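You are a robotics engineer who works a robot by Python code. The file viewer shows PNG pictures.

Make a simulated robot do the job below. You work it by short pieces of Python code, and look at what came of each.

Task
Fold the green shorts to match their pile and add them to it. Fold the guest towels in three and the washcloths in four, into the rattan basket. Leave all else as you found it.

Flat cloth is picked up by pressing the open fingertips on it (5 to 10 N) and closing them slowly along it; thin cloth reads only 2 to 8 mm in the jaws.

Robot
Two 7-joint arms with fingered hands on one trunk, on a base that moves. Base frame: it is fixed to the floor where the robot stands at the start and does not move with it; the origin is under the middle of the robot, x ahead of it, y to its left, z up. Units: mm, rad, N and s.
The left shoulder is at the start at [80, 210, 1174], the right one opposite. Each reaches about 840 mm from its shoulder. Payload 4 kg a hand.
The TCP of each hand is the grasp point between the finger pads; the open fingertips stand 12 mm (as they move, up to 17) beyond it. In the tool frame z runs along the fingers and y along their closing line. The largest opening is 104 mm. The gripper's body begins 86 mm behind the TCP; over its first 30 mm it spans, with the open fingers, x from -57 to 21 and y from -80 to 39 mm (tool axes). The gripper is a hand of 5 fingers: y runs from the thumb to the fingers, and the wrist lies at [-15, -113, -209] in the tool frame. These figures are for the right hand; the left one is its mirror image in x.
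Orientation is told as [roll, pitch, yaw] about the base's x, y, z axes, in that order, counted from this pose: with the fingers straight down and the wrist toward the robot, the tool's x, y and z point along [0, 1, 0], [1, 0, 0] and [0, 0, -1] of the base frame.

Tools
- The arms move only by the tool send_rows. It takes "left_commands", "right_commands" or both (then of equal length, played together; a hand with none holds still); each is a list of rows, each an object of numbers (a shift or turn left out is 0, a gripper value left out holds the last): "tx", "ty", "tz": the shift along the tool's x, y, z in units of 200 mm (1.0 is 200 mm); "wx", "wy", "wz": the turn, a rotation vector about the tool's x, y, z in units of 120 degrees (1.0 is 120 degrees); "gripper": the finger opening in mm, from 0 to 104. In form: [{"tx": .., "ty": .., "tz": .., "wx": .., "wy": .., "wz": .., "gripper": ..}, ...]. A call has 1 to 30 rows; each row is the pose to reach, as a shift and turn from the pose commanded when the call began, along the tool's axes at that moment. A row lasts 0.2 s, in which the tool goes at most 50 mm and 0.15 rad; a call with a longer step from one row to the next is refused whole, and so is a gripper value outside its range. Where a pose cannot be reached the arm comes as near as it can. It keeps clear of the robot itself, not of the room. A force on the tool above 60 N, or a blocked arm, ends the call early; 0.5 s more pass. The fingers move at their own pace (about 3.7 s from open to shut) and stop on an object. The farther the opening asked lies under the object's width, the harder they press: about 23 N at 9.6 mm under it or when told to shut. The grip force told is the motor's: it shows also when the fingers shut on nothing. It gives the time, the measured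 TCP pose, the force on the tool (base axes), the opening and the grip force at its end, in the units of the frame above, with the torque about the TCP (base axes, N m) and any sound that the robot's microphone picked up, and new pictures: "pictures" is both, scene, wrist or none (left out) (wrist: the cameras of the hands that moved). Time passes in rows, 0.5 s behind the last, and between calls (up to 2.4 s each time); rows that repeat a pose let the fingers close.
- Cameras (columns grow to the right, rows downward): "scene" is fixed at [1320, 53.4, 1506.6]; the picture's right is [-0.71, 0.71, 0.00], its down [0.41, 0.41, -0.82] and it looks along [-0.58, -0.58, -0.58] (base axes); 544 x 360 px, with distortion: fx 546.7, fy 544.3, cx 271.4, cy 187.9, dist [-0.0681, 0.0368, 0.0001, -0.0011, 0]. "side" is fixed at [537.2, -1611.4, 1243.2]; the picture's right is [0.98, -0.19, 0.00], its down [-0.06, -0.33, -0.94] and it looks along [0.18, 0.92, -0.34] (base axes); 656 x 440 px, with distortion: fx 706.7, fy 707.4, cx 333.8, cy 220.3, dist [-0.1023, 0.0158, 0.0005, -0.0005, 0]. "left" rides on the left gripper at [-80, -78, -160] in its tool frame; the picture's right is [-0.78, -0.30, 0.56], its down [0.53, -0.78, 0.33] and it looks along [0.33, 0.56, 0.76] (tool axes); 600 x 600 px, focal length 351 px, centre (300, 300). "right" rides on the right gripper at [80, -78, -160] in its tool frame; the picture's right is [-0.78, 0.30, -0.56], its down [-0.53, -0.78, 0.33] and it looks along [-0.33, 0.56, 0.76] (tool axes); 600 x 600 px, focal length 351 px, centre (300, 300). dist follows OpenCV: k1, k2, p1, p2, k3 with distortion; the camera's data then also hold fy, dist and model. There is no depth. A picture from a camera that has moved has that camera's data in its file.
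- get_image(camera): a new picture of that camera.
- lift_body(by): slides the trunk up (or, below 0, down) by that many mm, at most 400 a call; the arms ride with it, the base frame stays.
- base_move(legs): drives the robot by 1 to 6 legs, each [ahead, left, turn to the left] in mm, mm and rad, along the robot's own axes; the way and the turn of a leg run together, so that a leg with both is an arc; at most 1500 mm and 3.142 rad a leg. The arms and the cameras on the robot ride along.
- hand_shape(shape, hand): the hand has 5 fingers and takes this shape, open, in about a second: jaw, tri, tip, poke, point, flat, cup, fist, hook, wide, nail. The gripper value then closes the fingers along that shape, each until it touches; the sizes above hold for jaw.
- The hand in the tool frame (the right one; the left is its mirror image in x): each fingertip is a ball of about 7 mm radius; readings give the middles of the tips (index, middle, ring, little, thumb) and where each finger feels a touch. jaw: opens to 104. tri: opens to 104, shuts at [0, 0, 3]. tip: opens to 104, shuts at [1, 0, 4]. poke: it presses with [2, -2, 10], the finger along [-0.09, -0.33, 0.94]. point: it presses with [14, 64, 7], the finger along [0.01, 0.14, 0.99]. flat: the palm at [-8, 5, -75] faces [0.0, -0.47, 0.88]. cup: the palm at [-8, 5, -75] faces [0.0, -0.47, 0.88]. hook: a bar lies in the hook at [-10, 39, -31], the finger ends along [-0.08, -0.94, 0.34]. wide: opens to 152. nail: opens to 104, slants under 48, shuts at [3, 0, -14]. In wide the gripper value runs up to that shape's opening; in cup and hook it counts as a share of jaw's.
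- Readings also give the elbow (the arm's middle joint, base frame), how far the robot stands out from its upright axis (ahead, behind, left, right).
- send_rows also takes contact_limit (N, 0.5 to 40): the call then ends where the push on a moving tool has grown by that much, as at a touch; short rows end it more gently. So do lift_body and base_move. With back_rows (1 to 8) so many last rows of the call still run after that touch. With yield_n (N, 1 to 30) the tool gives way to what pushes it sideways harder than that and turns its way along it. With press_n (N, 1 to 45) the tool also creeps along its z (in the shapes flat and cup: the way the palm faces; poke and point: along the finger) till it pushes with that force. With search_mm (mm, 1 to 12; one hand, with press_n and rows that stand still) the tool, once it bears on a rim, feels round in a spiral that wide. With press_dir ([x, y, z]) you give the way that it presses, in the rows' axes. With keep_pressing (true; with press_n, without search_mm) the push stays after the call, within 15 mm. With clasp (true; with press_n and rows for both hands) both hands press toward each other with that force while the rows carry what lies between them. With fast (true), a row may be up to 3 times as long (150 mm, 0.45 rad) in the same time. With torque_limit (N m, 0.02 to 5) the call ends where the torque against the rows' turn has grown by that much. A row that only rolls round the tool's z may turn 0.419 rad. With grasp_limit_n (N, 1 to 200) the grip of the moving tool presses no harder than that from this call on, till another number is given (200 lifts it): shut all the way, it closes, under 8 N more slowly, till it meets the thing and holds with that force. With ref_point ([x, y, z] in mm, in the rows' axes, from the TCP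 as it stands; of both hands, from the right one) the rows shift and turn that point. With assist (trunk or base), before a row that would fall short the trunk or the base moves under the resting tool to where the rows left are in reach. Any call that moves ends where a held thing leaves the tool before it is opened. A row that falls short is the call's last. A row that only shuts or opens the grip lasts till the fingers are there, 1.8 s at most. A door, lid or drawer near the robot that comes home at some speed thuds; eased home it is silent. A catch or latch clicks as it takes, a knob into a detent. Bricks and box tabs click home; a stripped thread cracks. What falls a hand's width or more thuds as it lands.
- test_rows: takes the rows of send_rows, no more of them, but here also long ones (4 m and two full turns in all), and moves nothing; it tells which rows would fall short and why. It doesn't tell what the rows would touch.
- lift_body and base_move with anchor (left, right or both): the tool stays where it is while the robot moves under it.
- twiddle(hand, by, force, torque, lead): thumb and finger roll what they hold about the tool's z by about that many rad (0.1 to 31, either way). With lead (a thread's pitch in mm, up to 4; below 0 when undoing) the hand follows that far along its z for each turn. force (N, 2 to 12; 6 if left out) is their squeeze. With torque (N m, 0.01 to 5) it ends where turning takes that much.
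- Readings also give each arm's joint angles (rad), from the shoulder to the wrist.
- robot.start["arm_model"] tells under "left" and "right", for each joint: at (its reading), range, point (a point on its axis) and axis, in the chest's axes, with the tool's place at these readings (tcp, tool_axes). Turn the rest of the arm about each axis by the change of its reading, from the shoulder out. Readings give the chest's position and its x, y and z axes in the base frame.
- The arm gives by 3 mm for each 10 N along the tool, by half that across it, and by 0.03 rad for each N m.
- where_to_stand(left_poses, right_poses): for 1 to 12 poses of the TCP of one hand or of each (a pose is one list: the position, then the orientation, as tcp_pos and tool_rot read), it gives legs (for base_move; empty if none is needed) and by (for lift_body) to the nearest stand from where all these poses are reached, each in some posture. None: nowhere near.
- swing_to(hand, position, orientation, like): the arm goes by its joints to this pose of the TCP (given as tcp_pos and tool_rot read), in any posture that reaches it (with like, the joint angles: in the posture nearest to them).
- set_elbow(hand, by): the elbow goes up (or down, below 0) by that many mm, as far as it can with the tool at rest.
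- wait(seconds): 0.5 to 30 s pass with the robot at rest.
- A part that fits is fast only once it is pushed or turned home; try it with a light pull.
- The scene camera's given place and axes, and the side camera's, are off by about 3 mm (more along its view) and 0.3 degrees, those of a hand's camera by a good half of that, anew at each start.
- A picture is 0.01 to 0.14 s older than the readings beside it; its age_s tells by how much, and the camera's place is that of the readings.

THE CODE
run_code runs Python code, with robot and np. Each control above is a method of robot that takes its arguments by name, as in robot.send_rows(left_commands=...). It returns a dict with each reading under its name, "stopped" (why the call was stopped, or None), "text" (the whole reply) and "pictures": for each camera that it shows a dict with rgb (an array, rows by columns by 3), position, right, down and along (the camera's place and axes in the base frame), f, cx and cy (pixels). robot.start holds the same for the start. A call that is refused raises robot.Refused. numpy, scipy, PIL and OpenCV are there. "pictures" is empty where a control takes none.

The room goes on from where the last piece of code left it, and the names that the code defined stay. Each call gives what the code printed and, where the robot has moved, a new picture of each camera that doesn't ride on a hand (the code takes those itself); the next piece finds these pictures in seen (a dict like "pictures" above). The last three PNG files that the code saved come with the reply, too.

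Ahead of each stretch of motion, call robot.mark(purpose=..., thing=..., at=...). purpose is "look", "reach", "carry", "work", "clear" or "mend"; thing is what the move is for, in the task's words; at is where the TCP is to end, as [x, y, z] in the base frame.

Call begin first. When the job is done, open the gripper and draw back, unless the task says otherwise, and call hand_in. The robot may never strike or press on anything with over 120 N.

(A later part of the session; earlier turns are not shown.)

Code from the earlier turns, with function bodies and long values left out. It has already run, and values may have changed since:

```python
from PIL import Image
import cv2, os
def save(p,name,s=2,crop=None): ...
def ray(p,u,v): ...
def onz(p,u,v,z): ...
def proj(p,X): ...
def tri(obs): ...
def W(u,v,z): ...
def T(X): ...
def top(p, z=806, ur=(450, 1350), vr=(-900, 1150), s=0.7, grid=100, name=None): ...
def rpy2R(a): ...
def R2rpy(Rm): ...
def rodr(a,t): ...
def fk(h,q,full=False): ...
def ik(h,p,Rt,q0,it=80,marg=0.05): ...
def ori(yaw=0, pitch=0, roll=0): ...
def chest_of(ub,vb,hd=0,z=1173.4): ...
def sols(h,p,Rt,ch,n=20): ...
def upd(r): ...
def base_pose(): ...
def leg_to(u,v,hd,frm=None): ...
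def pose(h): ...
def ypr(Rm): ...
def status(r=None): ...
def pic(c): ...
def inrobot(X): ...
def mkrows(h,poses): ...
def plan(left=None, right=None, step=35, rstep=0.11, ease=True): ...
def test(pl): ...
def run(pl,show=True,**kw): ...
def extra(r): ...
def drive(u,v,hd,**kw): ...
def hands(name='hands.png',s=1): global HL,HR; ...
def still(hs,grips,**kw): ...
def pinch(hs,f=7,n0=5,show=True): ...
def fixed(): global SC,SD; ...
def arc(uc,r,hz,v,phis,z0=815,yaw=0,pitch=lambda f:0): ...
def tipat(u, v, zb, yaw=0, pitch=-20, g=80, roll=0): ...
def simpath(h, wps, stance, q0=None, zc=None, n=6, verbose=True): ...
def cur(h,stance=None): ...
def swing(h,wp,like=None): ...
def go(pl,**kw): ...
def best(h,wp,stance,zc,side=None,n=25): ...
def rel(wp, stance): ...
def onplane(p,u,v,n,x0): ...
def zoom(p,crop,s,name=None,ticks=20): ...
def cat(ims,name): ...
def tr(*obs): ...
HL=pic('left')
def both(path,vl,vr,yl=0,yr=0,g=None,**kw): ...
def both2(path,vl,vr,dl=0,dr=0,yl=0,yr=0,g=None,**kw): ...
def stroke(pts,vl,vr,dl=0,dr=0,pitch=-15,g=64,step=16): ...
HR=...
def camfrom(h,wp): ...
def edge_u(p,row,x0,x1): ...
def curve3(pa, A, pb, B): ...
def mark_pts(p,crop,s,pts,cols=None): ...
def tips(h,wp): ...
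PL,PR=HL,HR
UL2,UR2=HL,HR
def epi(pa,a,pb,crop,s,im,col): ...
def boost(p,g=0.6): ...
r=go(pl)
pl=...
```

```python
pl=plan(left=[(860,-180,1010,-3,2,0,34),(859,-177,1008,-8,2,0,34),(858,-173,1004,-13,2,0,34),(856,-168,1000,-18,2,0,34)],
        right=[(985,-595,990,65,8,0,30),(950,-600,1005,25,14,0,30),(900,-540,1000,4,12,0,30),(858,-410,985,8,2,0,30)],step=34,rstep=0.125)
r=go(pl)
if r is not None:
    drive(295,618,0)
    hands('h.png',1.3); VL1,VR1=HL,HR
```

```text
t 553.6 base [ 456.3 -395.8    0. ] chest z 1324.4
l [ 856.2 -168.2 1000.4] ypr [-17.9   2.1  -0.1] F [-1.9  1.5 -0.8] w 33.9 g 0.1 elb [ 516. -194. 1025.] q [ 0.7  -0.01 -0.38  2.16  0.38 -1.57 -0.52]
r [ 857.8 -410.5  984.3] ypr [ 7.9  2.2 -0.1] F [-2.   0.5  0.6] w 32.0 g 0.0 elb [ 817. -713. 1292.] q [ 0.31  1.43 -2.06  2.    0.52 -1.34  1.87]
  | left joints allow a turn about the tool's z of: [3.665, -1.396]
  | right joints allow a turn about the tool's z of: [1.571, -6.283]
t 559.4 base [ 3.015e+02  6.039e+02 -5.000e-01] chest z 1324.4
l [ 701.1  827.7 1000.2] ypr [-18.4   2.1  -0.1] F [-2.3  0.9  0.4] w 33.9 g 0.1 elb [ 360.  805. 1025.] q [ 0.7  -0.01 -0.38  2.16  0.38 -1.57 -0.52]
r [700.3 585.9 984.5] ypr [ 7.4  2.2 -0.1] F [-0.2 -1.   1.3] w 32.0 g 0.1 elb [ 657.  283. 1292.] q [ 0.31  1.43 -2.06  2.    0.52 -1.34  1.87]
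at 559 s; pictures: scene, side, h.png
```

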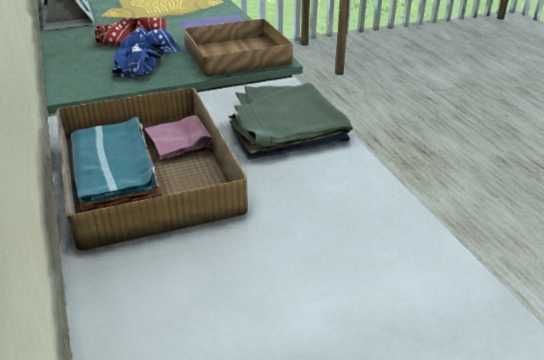

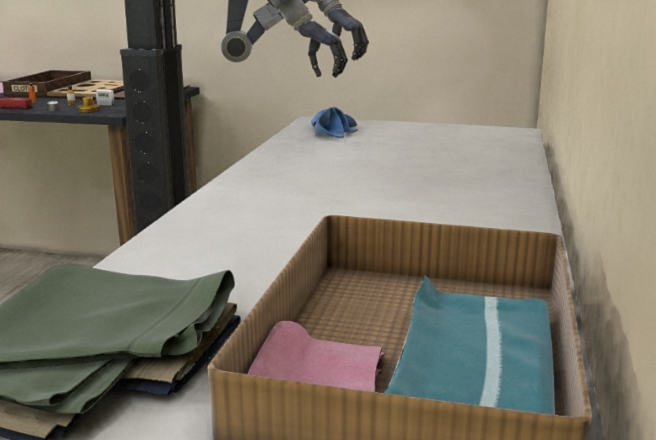

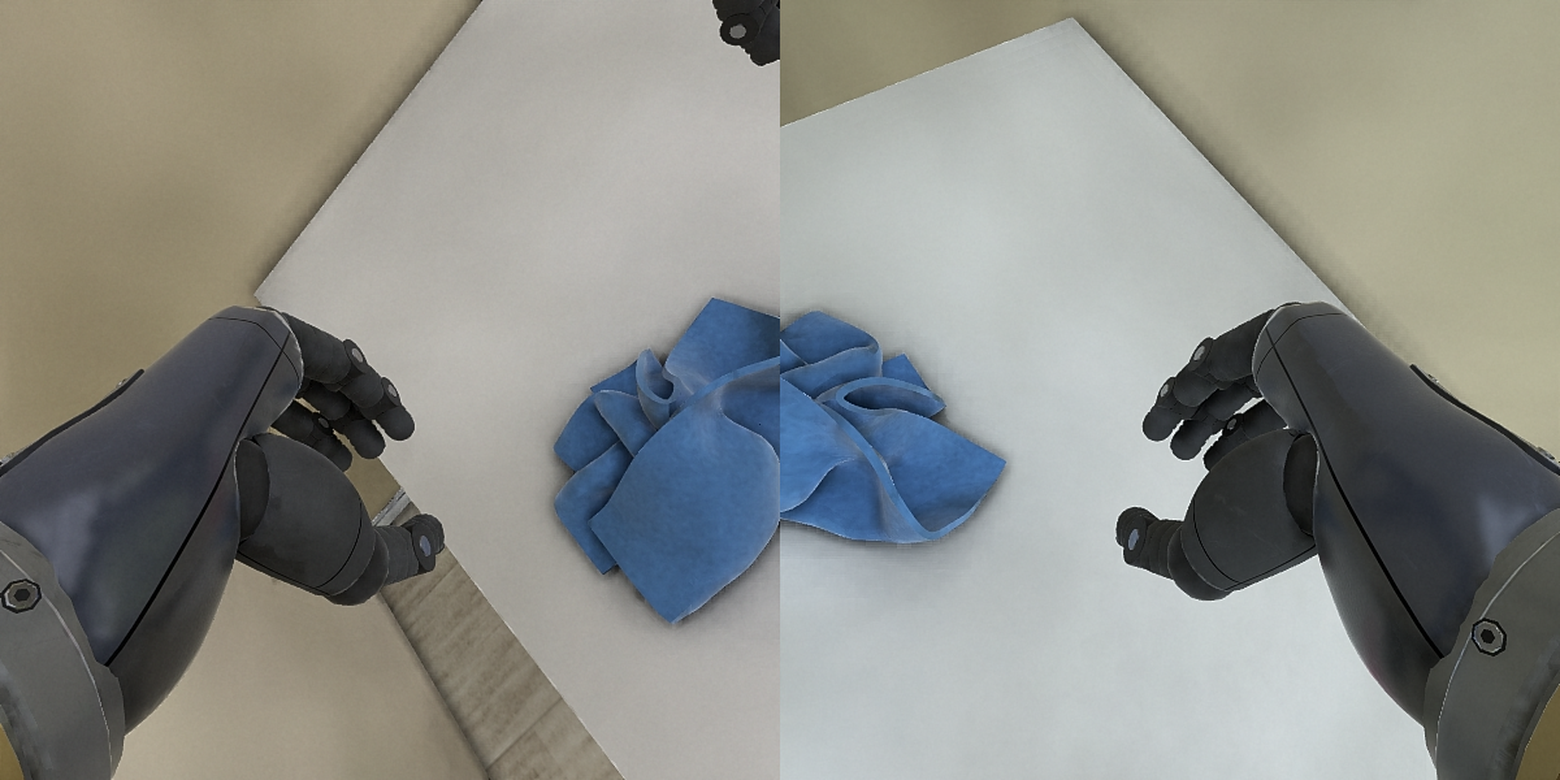

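```python
cat([zoom(boost(HL,0.8),(415,220,600,490),3.4),zoom(boost(HR,0.8),(0,225,185,430),4.4)],'z.png')
print('A',tr((HL,549,229),(HR,174,355)))
print('C',tr((HL,454,299),(HR,96,272)))
print('F',tr((HL,455,399),(UL2,329,436),(PL,256,485)))
print('E',tr((HL,517,480),(UL2,343,514),(PL,262,564)))
print('D',tr((HL,464,441),(UL2,330,470)))
```

```text
A ([728.0, 626.0, 818.0], [1.0, 1.0])
C ([750.0, 724.0, 814.0], [1.1, 1.1])
F ([683.0, 796.0, 823.0], [1.5, 1.6, 0.6])
E ([613.0, 808.0, 821.0], [1.1, 1.2, 0.5])
D ([658.0, 818.0, 804.0], [0.2, 0.2])
at 559 s; pictures: z.png
```

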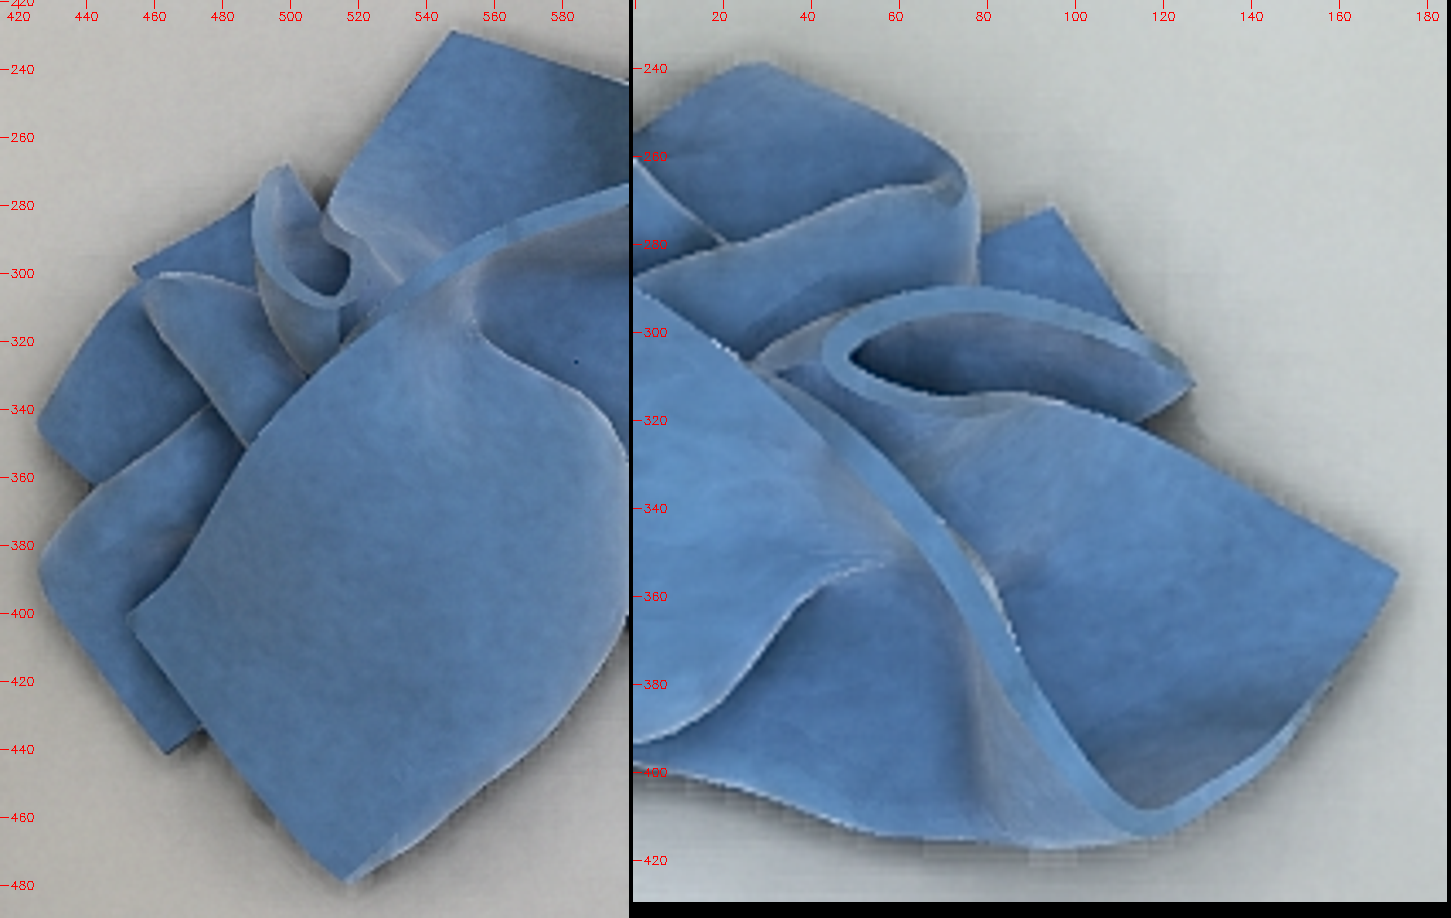

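```python
pl=plan(right=[(699,625,900,8,2,0,28),(700,647,850,8,2,0,28),(699,649,819,8,2,0,28)],step=24)
r=go(pl)
if r is not None:
    hands('h.png',1.3)
```

```text
t 561.7 base [ 3.015e+02  6.040e+02 -5.000e-01] chest z 1324.4
l [ 701.   827.6 1000.1] ypr [-18.4   2.1  -0.1] F [-2.7  1.1  0.6] w 33.9 g 0.0 elb [ 360.  805. 1025.] q [ 0.7  -0.01 -0.38  2.16  0.38 -1.57 -0.52]
r [698.9 648.9 818.6] ypr [7.8 2.1 0. ] F [0.  1.1 0.8] w 30.4 g 5.1 elb [ 645.  372. 1185.] q [ 0.02  1.05 -2.19  1.44  0.26 -1.15  2.02]
  | right joints allow a turn about the tool's z of: [2.094, -6.283]
at 562 s; pictures: scene, side, h.png
```

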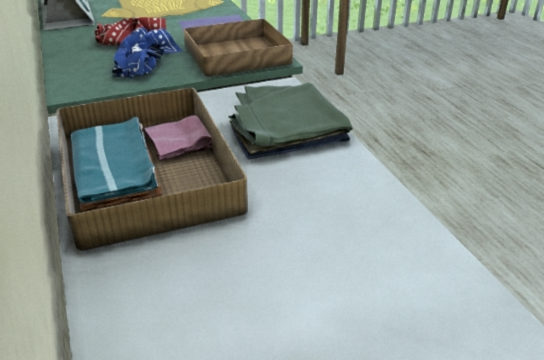

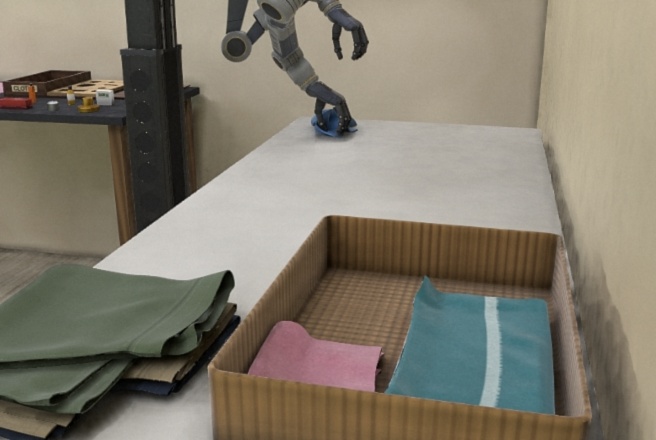

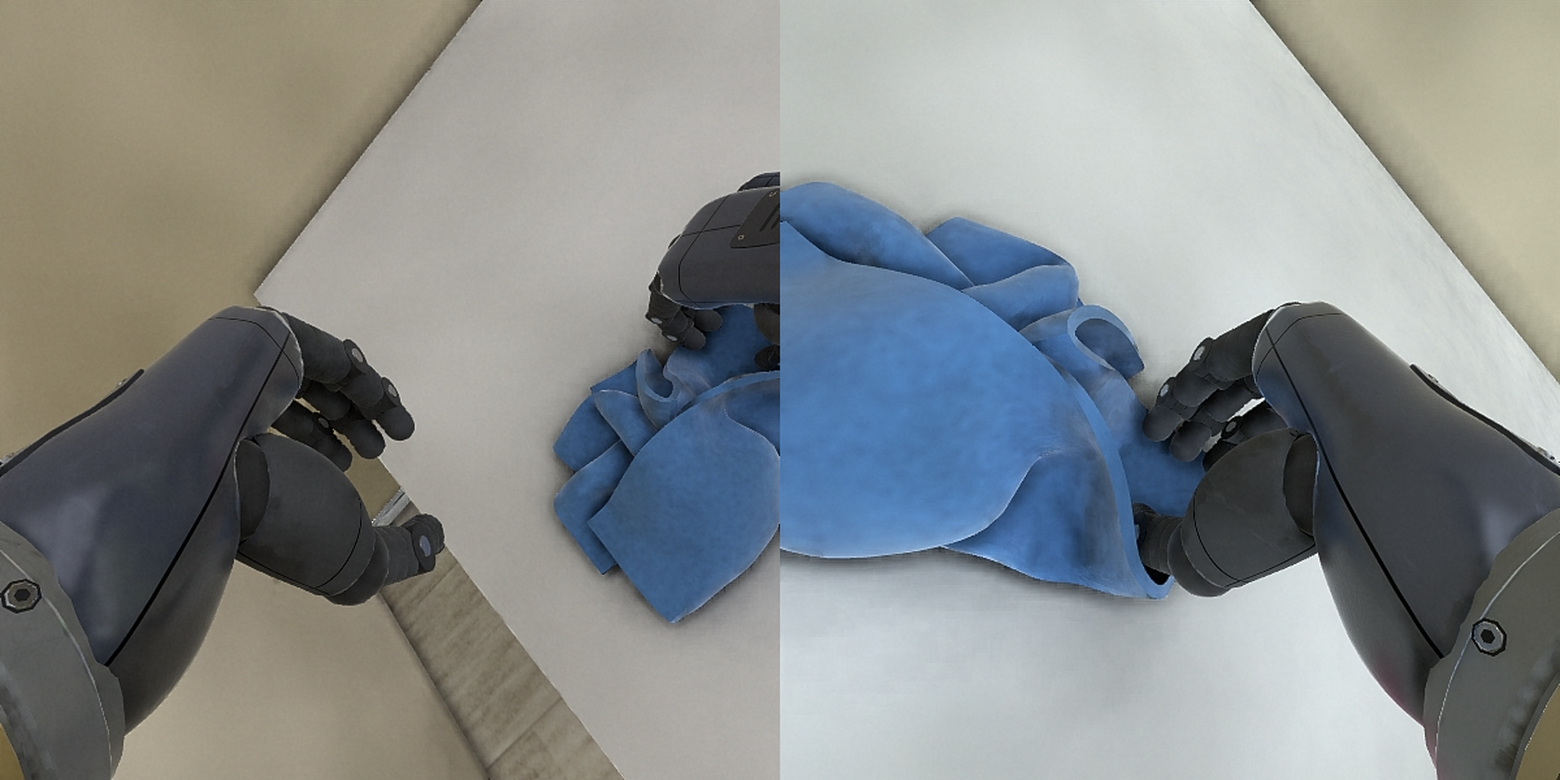

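```python
pinch(['right'],f=8,n0=4)
hands('h.png',1.3)
```

```text
pressed [([699.7, 649.6, 814.5], 9.3)] None
STOPPED: stopped in row 3 (right hand): the held thing left the tool; the commanded pose is now the measured one
t 564.6 base [ 3.015e+02  6.040e+02 -5.000e-01] chest z 1324.4
l [ 701.   827.6 1000.2] ypr [-18.4   2.1  -0.1] F [-2.6  1.2  0.8] w 33.9 g 0.0 elb [ 360.  805. 1025.] q [ 0.7  -0.01 -0.38  2.16  0.38 -1.57 -0.52]
r [702.  648.7 814.6] ypr [ 7.7  2.5 -0.1] F [0.5 0.4 3.4] w 13.3 g 0.1 elb [ 643.  372. 1182.] q [ 0.01  1.04 -2.19  1.42  0.25 -1.15  2.02]
  | left_mean force: [-2.02, 2.06, 0.57]
  | right_mean force: [0.05, 0.59, 5.45]
  | right joints allow a turn about the tool's z of: [2.094, -6.283]
  | stopped in row 3 (right hand): the held thing left the tool; the commanded pose is now the measured one
at 565 s; pictures: scene, side, h.png
```

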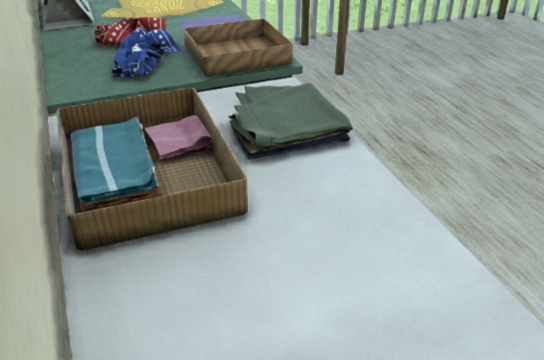

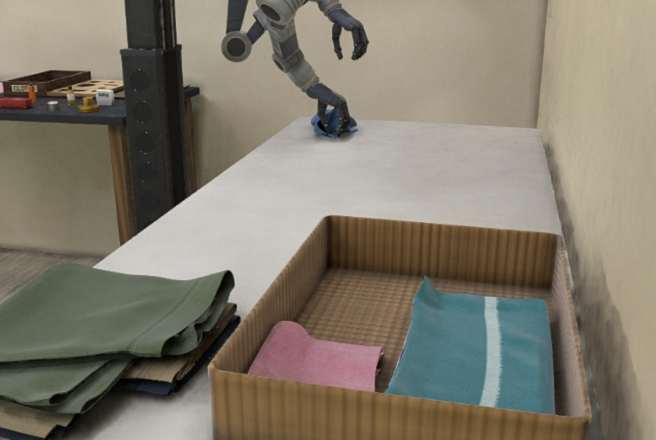

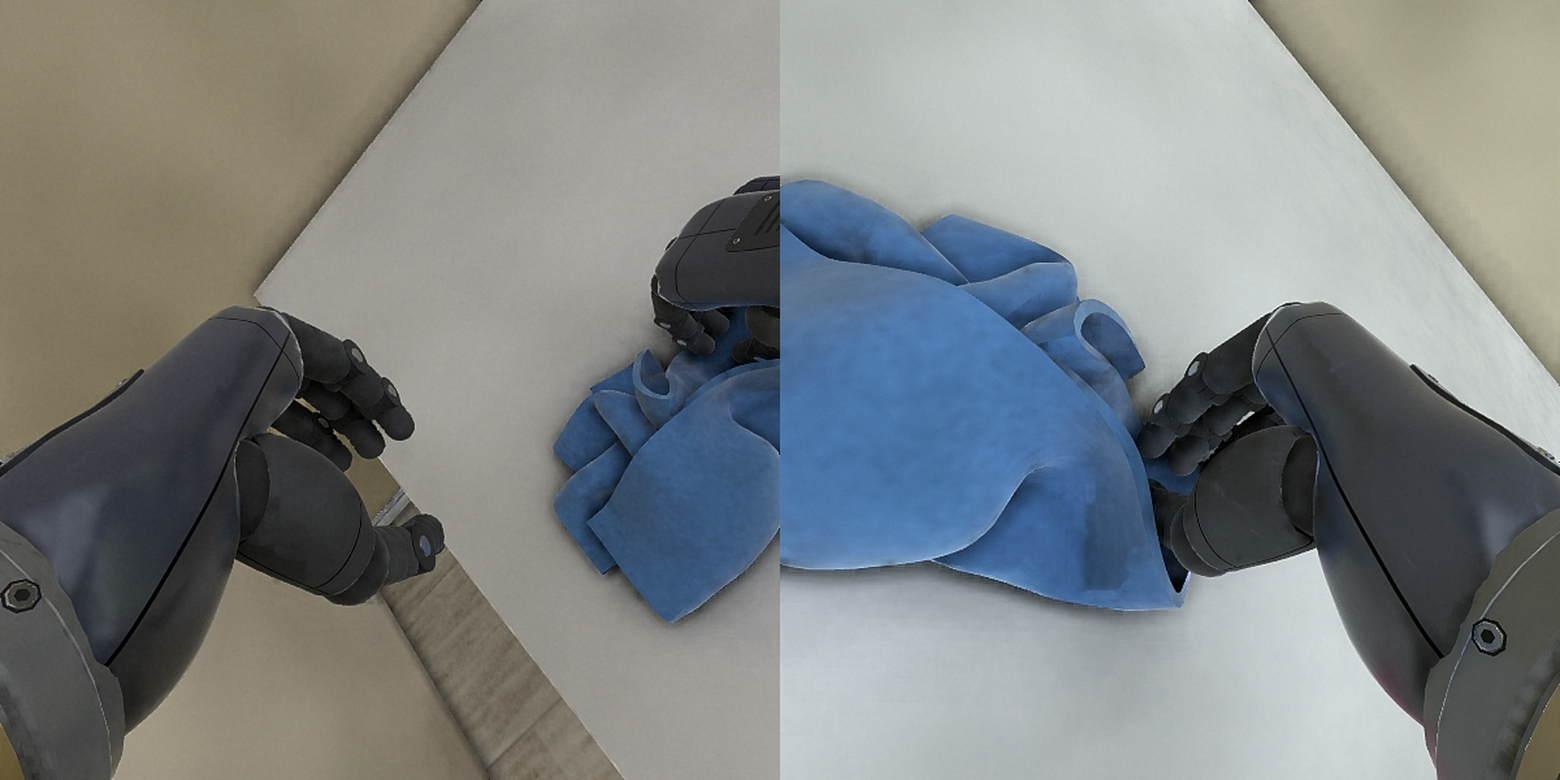

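```python
r=still(['right'],[None,8,3,0,0,0],press_n=8); status(r); extra(r)
hands('h.png',1.3)
cat([zoom(boost(HL,0.7),(470,200,600,320),6),zoom(boost(HR,0.7),(220,270,380,480),3.6)],'z.png')
```

```text
STOPPED: stopped in row 6 (right hand): the held thing left the tool; the commanded pose is now the measured one
t 566.9 base [ 3.015e+02  6.040e+02 -5.000e-01] chest z 1324.4
l [ 701.2  827.3 1000.3] ypr [-18.4   2.1   0. ] F [-3.   1.2  0.7] w 33.9 g 0.0 elb [ 361.  806. 1025.] q [ 0.7  -0.01 -0.38  2.16  0.38 -1.57 -0.52]
r [703.5 649.6 815. ] ypr [7.7 2.8 0.1] F [0.1 1.8 5.3] w 0.0 g 0.1 elb [ 642.  372. 1181.] q [ 0.02  1.03 -2.19  1.42  0.24 -1.14  2.02]
  | left_mean force: [-1.94, 2.17, 0.64]
  | right_mean force: [-0.07, 0.2, 6.57]
  | right joints allow a turn about the tool's z of: [2.094, -6.283]
  | stopped in row 6 (right hand): the held thing left the tool; the commanded pose is now the measured one
at 567 s; pictures: scene, side, h.png, z.png
```

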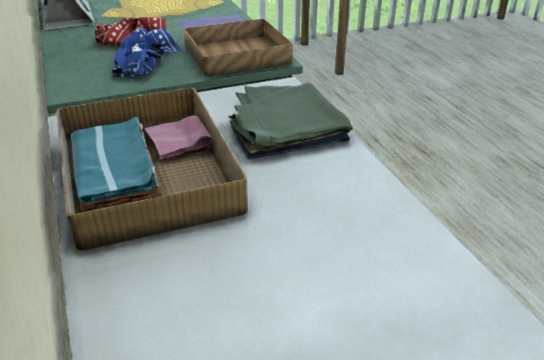

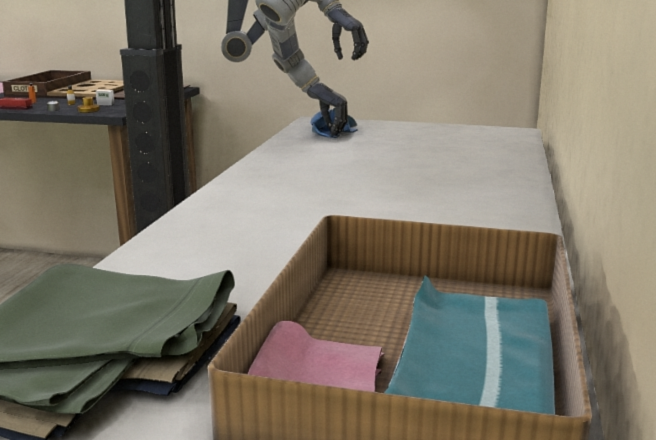

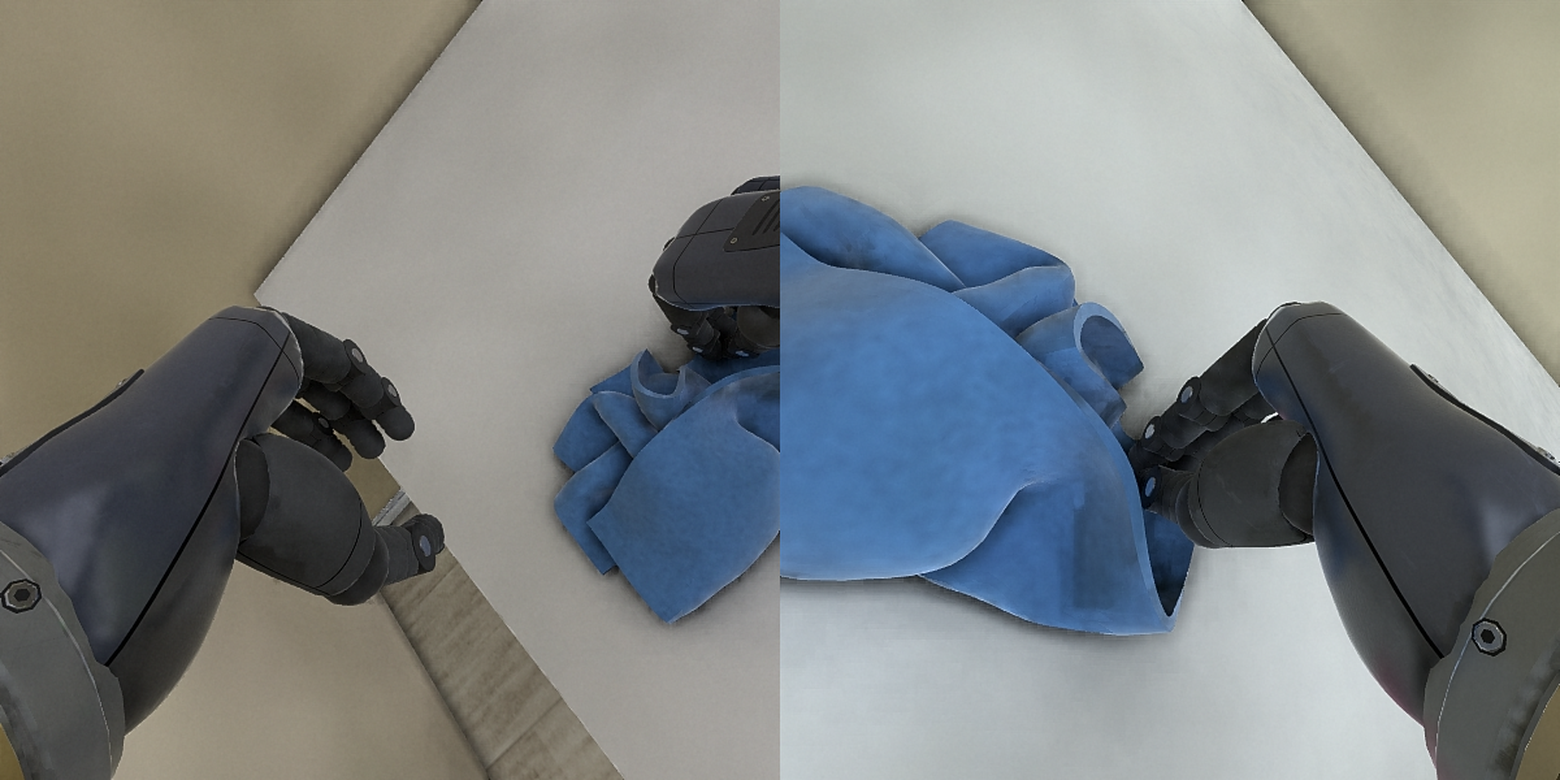

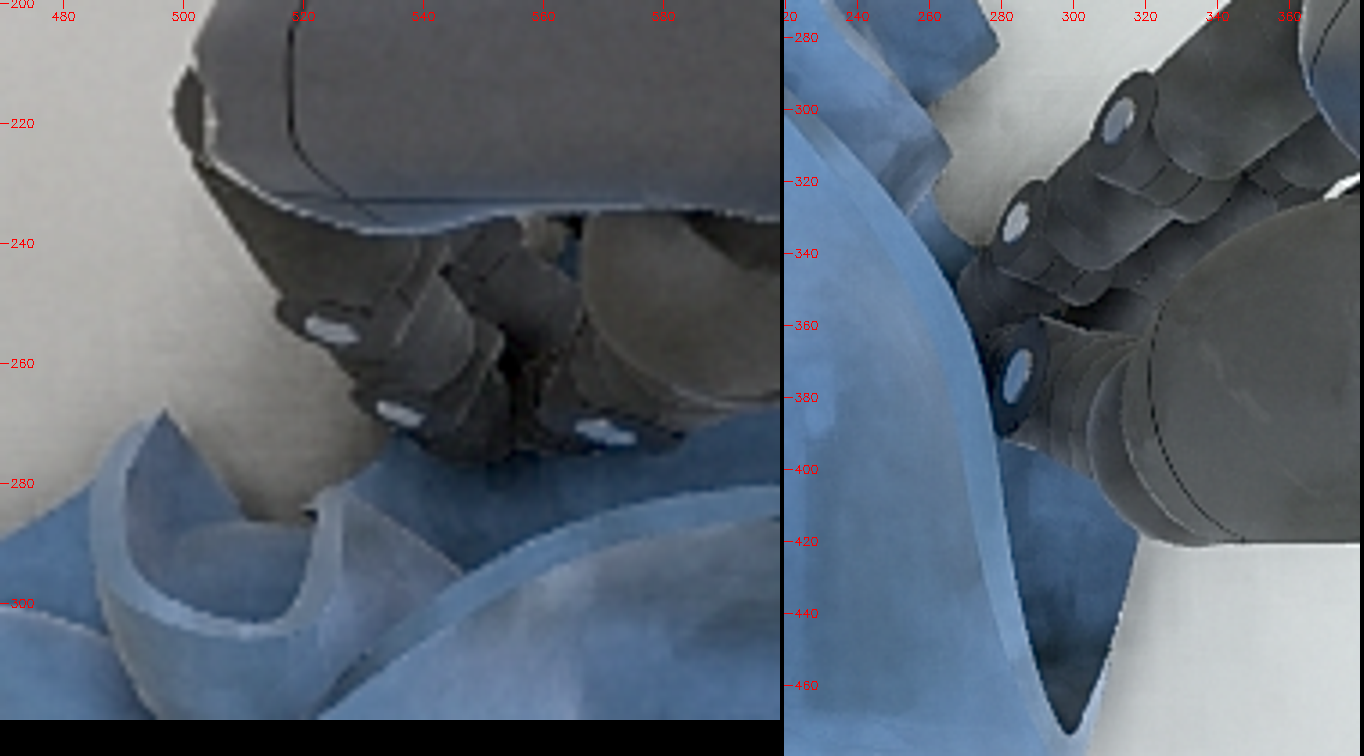

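```python
robot.mark(purpose='mend',thing='blue washcloth',at=[float(x) for x in W(695,645,819)])
pl=plan(right=[(708,645,835,10,3,0,14),(712,625,880,25,3,0,36)],step=14)
r=go(pl)
hands('h.png',1.3); VL2,VR2=HL,HR
cat([zoom(boost(HL,0.8),(440,200,600,400),4.4),zoom(boost(HR,0.8),(80,270,330,500),3.6)],'z.png')
```

```text
t 568.9 base [ 3.015e+02  6.040e+02 -5.000e-01] chest z 1325.2
l [ 701.1  827.4 1000.3] ypr [-18.4   2.1  -0.1] F [-3.4  0.9  0.4] w 33.9 g 0.1 elb [ 359.  805. 1026.] q [ 0.7  -0.01 -0.38  2.16  0.38 -1.57 -0.52]
r [710.3 624.6 877.3] ypr [25.   2.7 -0.1] F [-1.4  0.4  0.2] w 35.1 g 0.0 elb [ 661.  317. 1252.] q [ 0.21  1.28 -2.28  1.69  0.24 -0.94  1.83]
  | right joints allow a turn about the tool's z of: [2.269, -6.283]
at 569 s; pictures: scene, side, h.png, z.png
```

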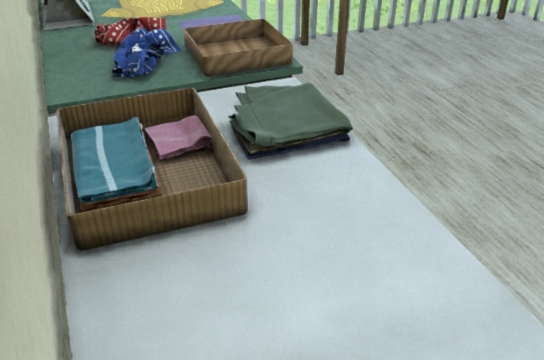

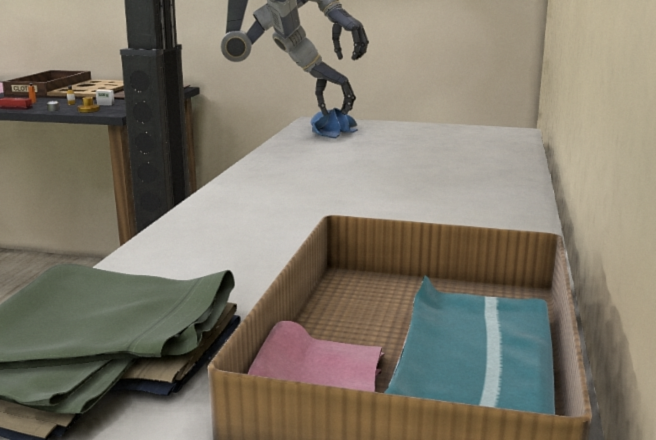

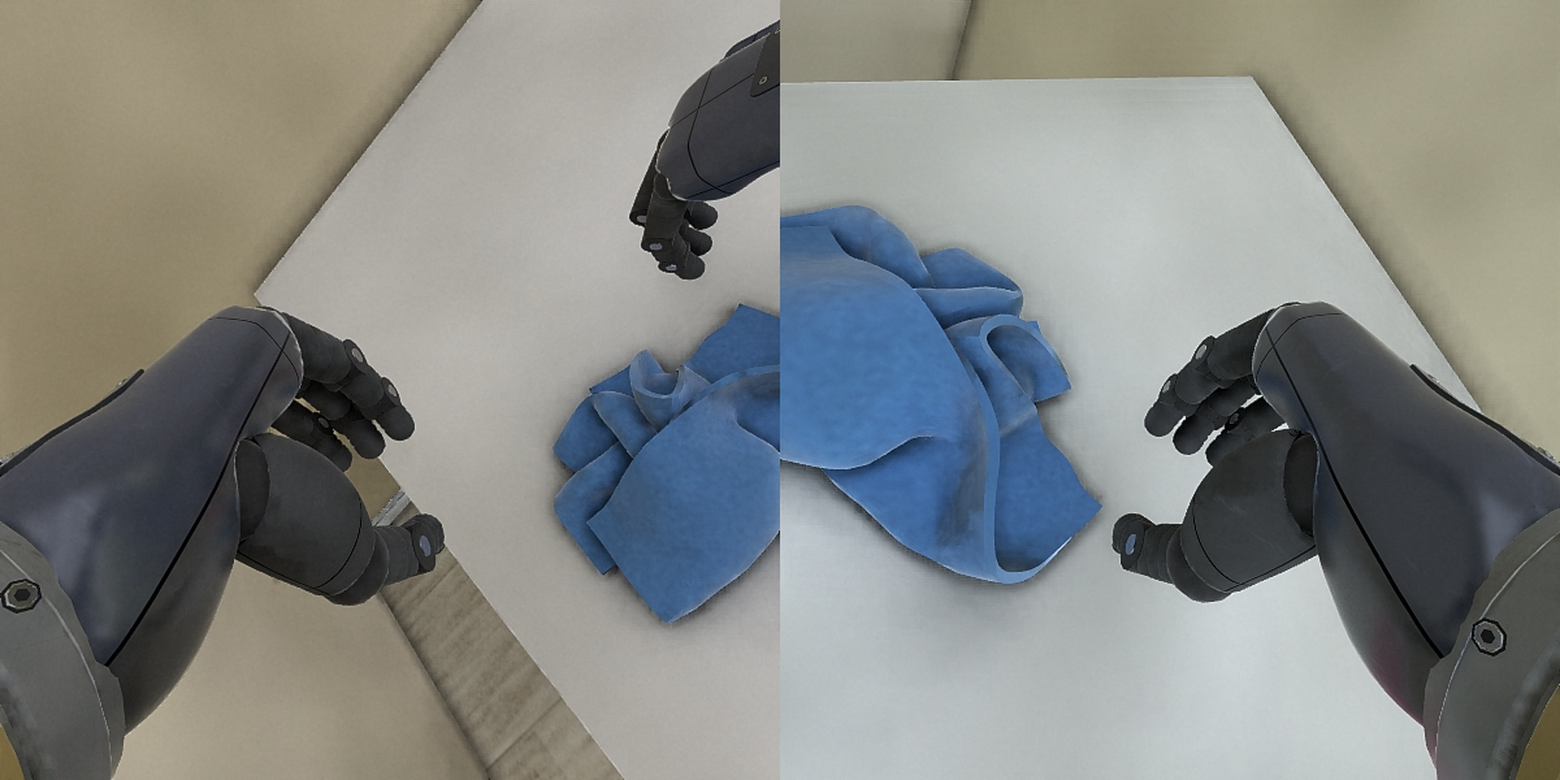

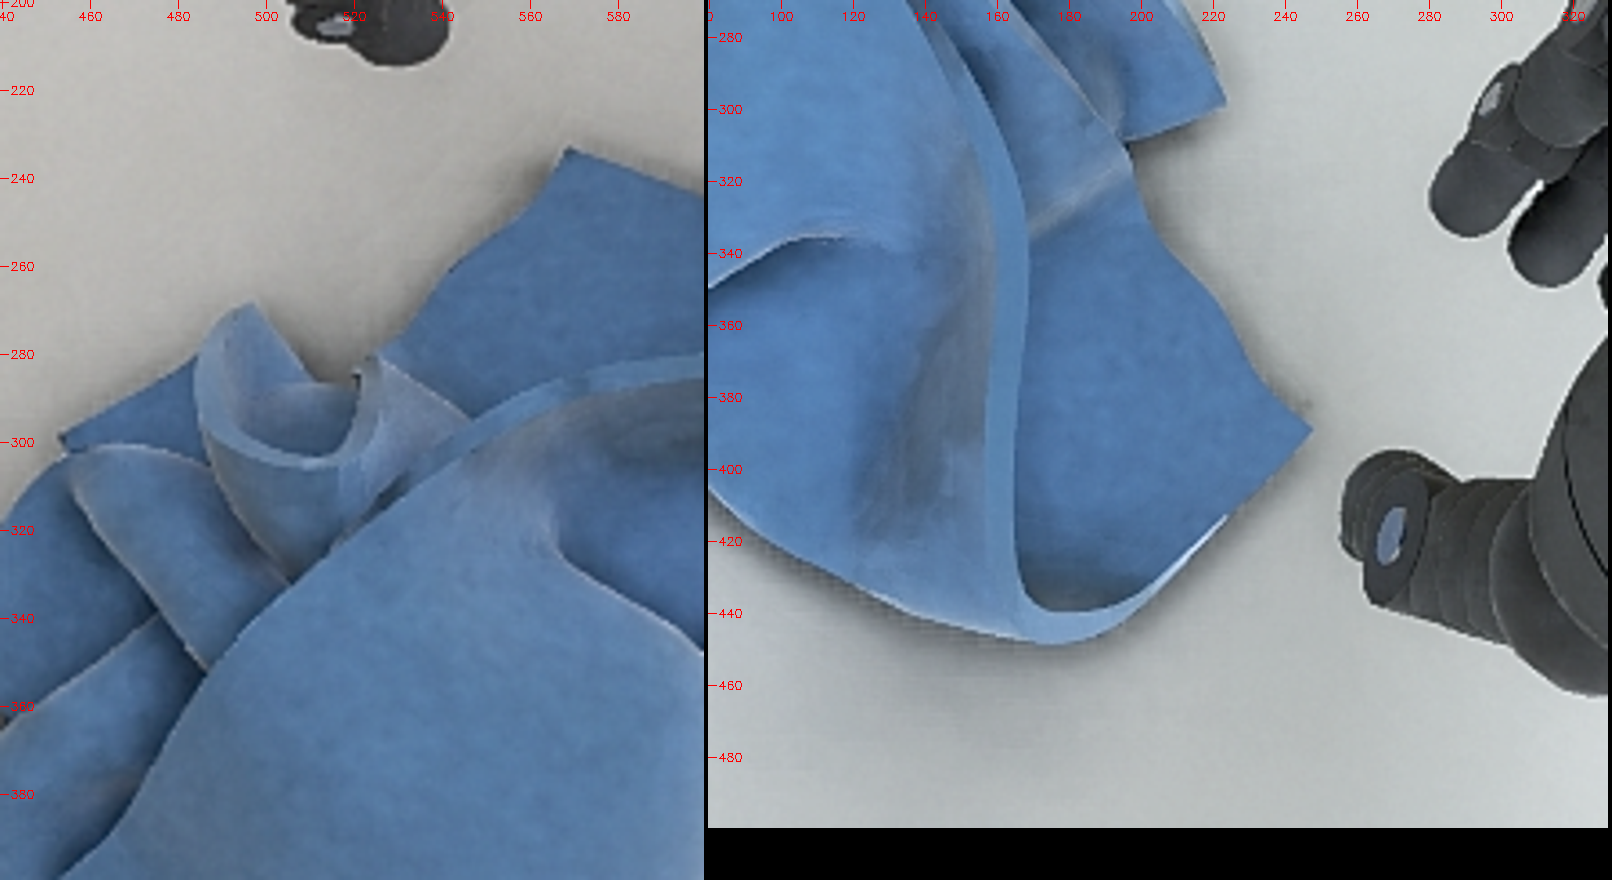

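```python
fixed(); stack=[pic('side')['rgb'].astype(float) for _ in range(4)]; S3=dict(SD); S3['rgb']=np.mean(stack,0)
print('A',tr((HL,569,234),(HR,247,389)), T(onz(HR,247,389,807)).round())
crop=(303,98,365,143); im=zoom(boost(S3,0.8),crop,16,ticks=5)
def epi2(pa,a,pb,crop,s,im,col):
    for z in range(805,880,5):
        X=onz(pa,*a,z); x,y=proj(pb,X)
        cv2.circle(im,(int((x+0.5-crop[0])*s),int((y+0.5-crop[1])*s)),3 if z%20==0 else 1,col,-1)
P=[(247,389),(222,415),(205,433),(182,444),(164,430),(161,380)]
for a,c in zip(P,[(255,0,0),(0,255,0),(255,255,0),(255,0,255),(0,255,255),(255,255,255)]):
    epi2(HR,a,SD,crop,16,im,c); print(a,[T(onz(HR,*a,z)).round().tolist() for z in (820,840,860)])
Image.fromarray(im).save('z.png')
```

```text
A ([712.0, 621.0, 815.0], [0.5, 0.5]) [716. 620. 807.]
(247, 389) [[709.0, 622.0, 820.0], [699.0, 626.0, 840.0], [689.0, 630.0, 860.0]]
(222, 415) [[685.0, 621.0, 820.0], [677.0, 625.0, 840.0], [669.0, 629.0, 860.0]]
(205, 433) [[671.0, 620.0, 820.0], [664.0, 624.0, 840.0], [657.0, 628.0, 860.0]]
(182, 444) [[657.0, 625.0, 820.0], [652.0, 628.0, 840.0], [646.0, 632.0, 860.0]]
(164, 430) [[654.0, 638.0, 820.0], [649.0, 640.0, 840.0], [644.0, 642.0, 860.0]]
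(161, 380) [[669.0, 661.0, 820.0], [663.0, 661.0, 840.0], [656.0, 661.0, 860.0]]
at 569 s; pictures: z.png
```

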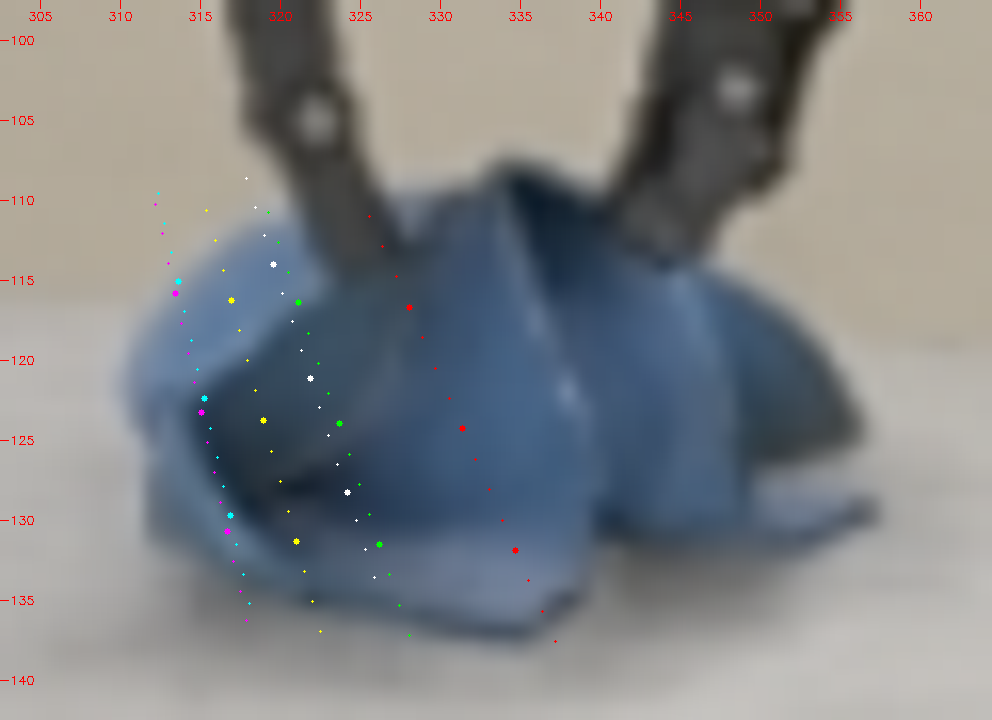

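```python
eR=[(247,389),(238,381),(230,372),(221,354),(207,338),(201,326),(197,314),(194,307),(178,288),(164,270)]
eL=[(569,234),(565,240),(560,248),(551,254),(543,260),(537,270),(526,280),(521,287),(519,298)]
curve3(HR,eR[:8],HL,eL)
im=top(boost(HR,0.8),808,(620,770),(590,730),5,10); im2=top(boost(HL,0.8),808,(620,770),(590,730),5,10); cat([im,im2],'z.png')
```

```text
(247, 389) (568, 235) [714.0, 621.0, 812.0] [0.0, 0.0]
(238, 381) (563, 244) [712.0, 629.0, 811.0] [0.0, 0.0]
(230, 372) (554, 252) [715.0, 637.0, 804.0] [0.0, 0.0]
(221, 354) (542, 261) [714.0, 651.0, 810.0] [0.0, 0.0]
(207, 338) (533, 274) [712.0, 665.0, 814.0] [0.0, 0.0]
(201, 326) (528, 279) [709.0, 674.0, 821.0] [0.0, 0.0]
(197, 314) (526, 281) [705.0, 681.0, 836.0] [0.0, 0.0]
(194, 307) (524, 282) [702.0, 684.0, 843.0] [0.0, 0.0]
at 569 s; pictures: z.png
```

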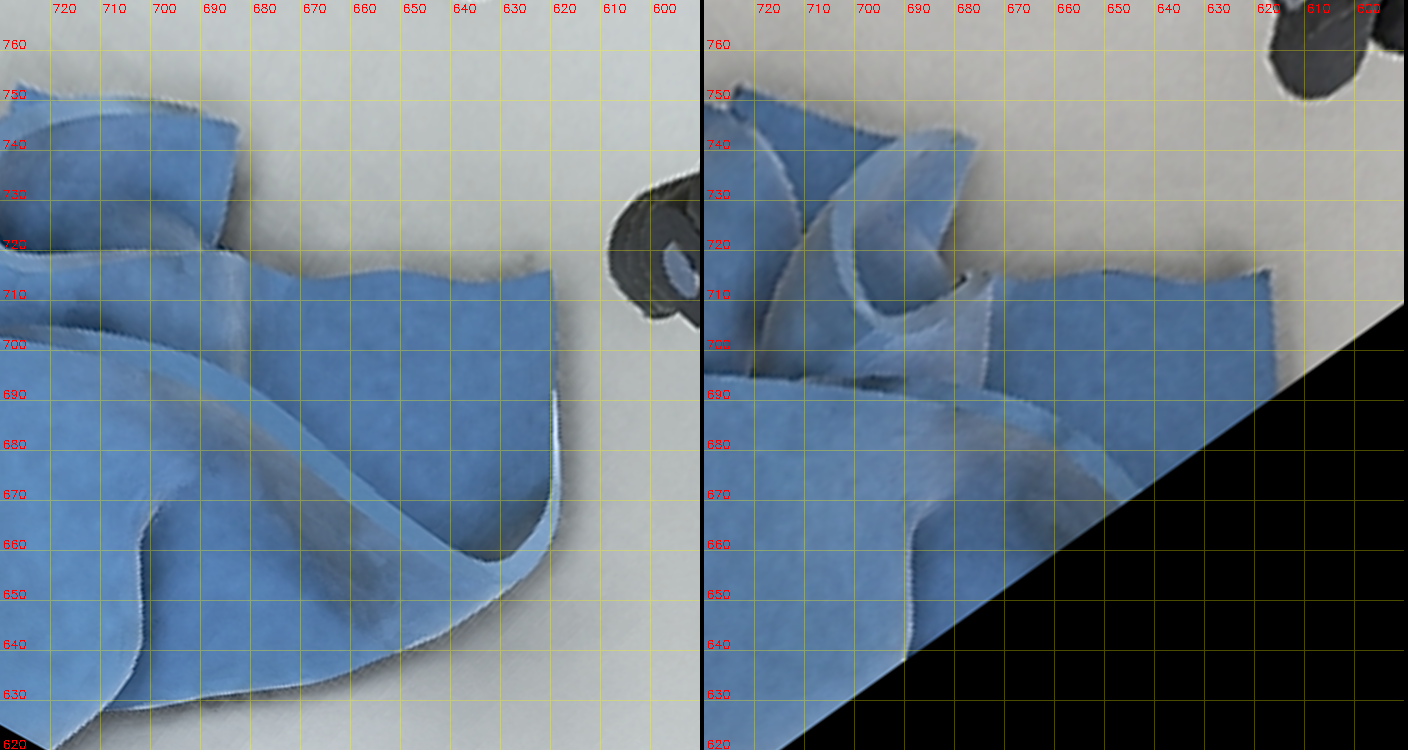

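```python
P=(685,646,819,42,3,0,35); print(np.round(tips('right',P)))
pl=plan(right=[(695,643,850,38,3,0),(688,646,830,42,3,0),P[:6]],step=12)
r=go(pl)
hands('h.png',1.3)
cat([zoom(boost(HL,0.7),(470,200,600,330),6),zoom(boost(HR,0.7),(200,270,380,490),3.6)],'z.png')
```

```text
[[667. 629. 816.]
 [700. 667. 817.]
 [711. 655. 816.]
 [722. 642. 820.]]
t 570.7 base [ 3.015e+02  6.040e+02 -5.000e-01] chest z 1324.6
l [ 701.1  827.5 1000.2] ypr [-18.4   2.1  -0.1] F [-2.6  0.8  0.2] w 33.9 g 0.1 elb [ 360.  805. 1025.] q [ 0.7  -0.01 -0.38  2.16  0.38 -1.57 -0.52]
r [685.4 646.8 819.6] ypr [42.   3.2  0. ] F [-0.7  1.5  0.8] w 35.1 g 0.1 elb [ 647.  320. 1208.] q [ 0.22  1.13 -2.34  1.52  0.02 -0.68  1.7 ]
  | right joints allow a turn about the tool's z of: [2.793, -5.76]
at 571 s; pictures: scene, side, h.png, z.png
```

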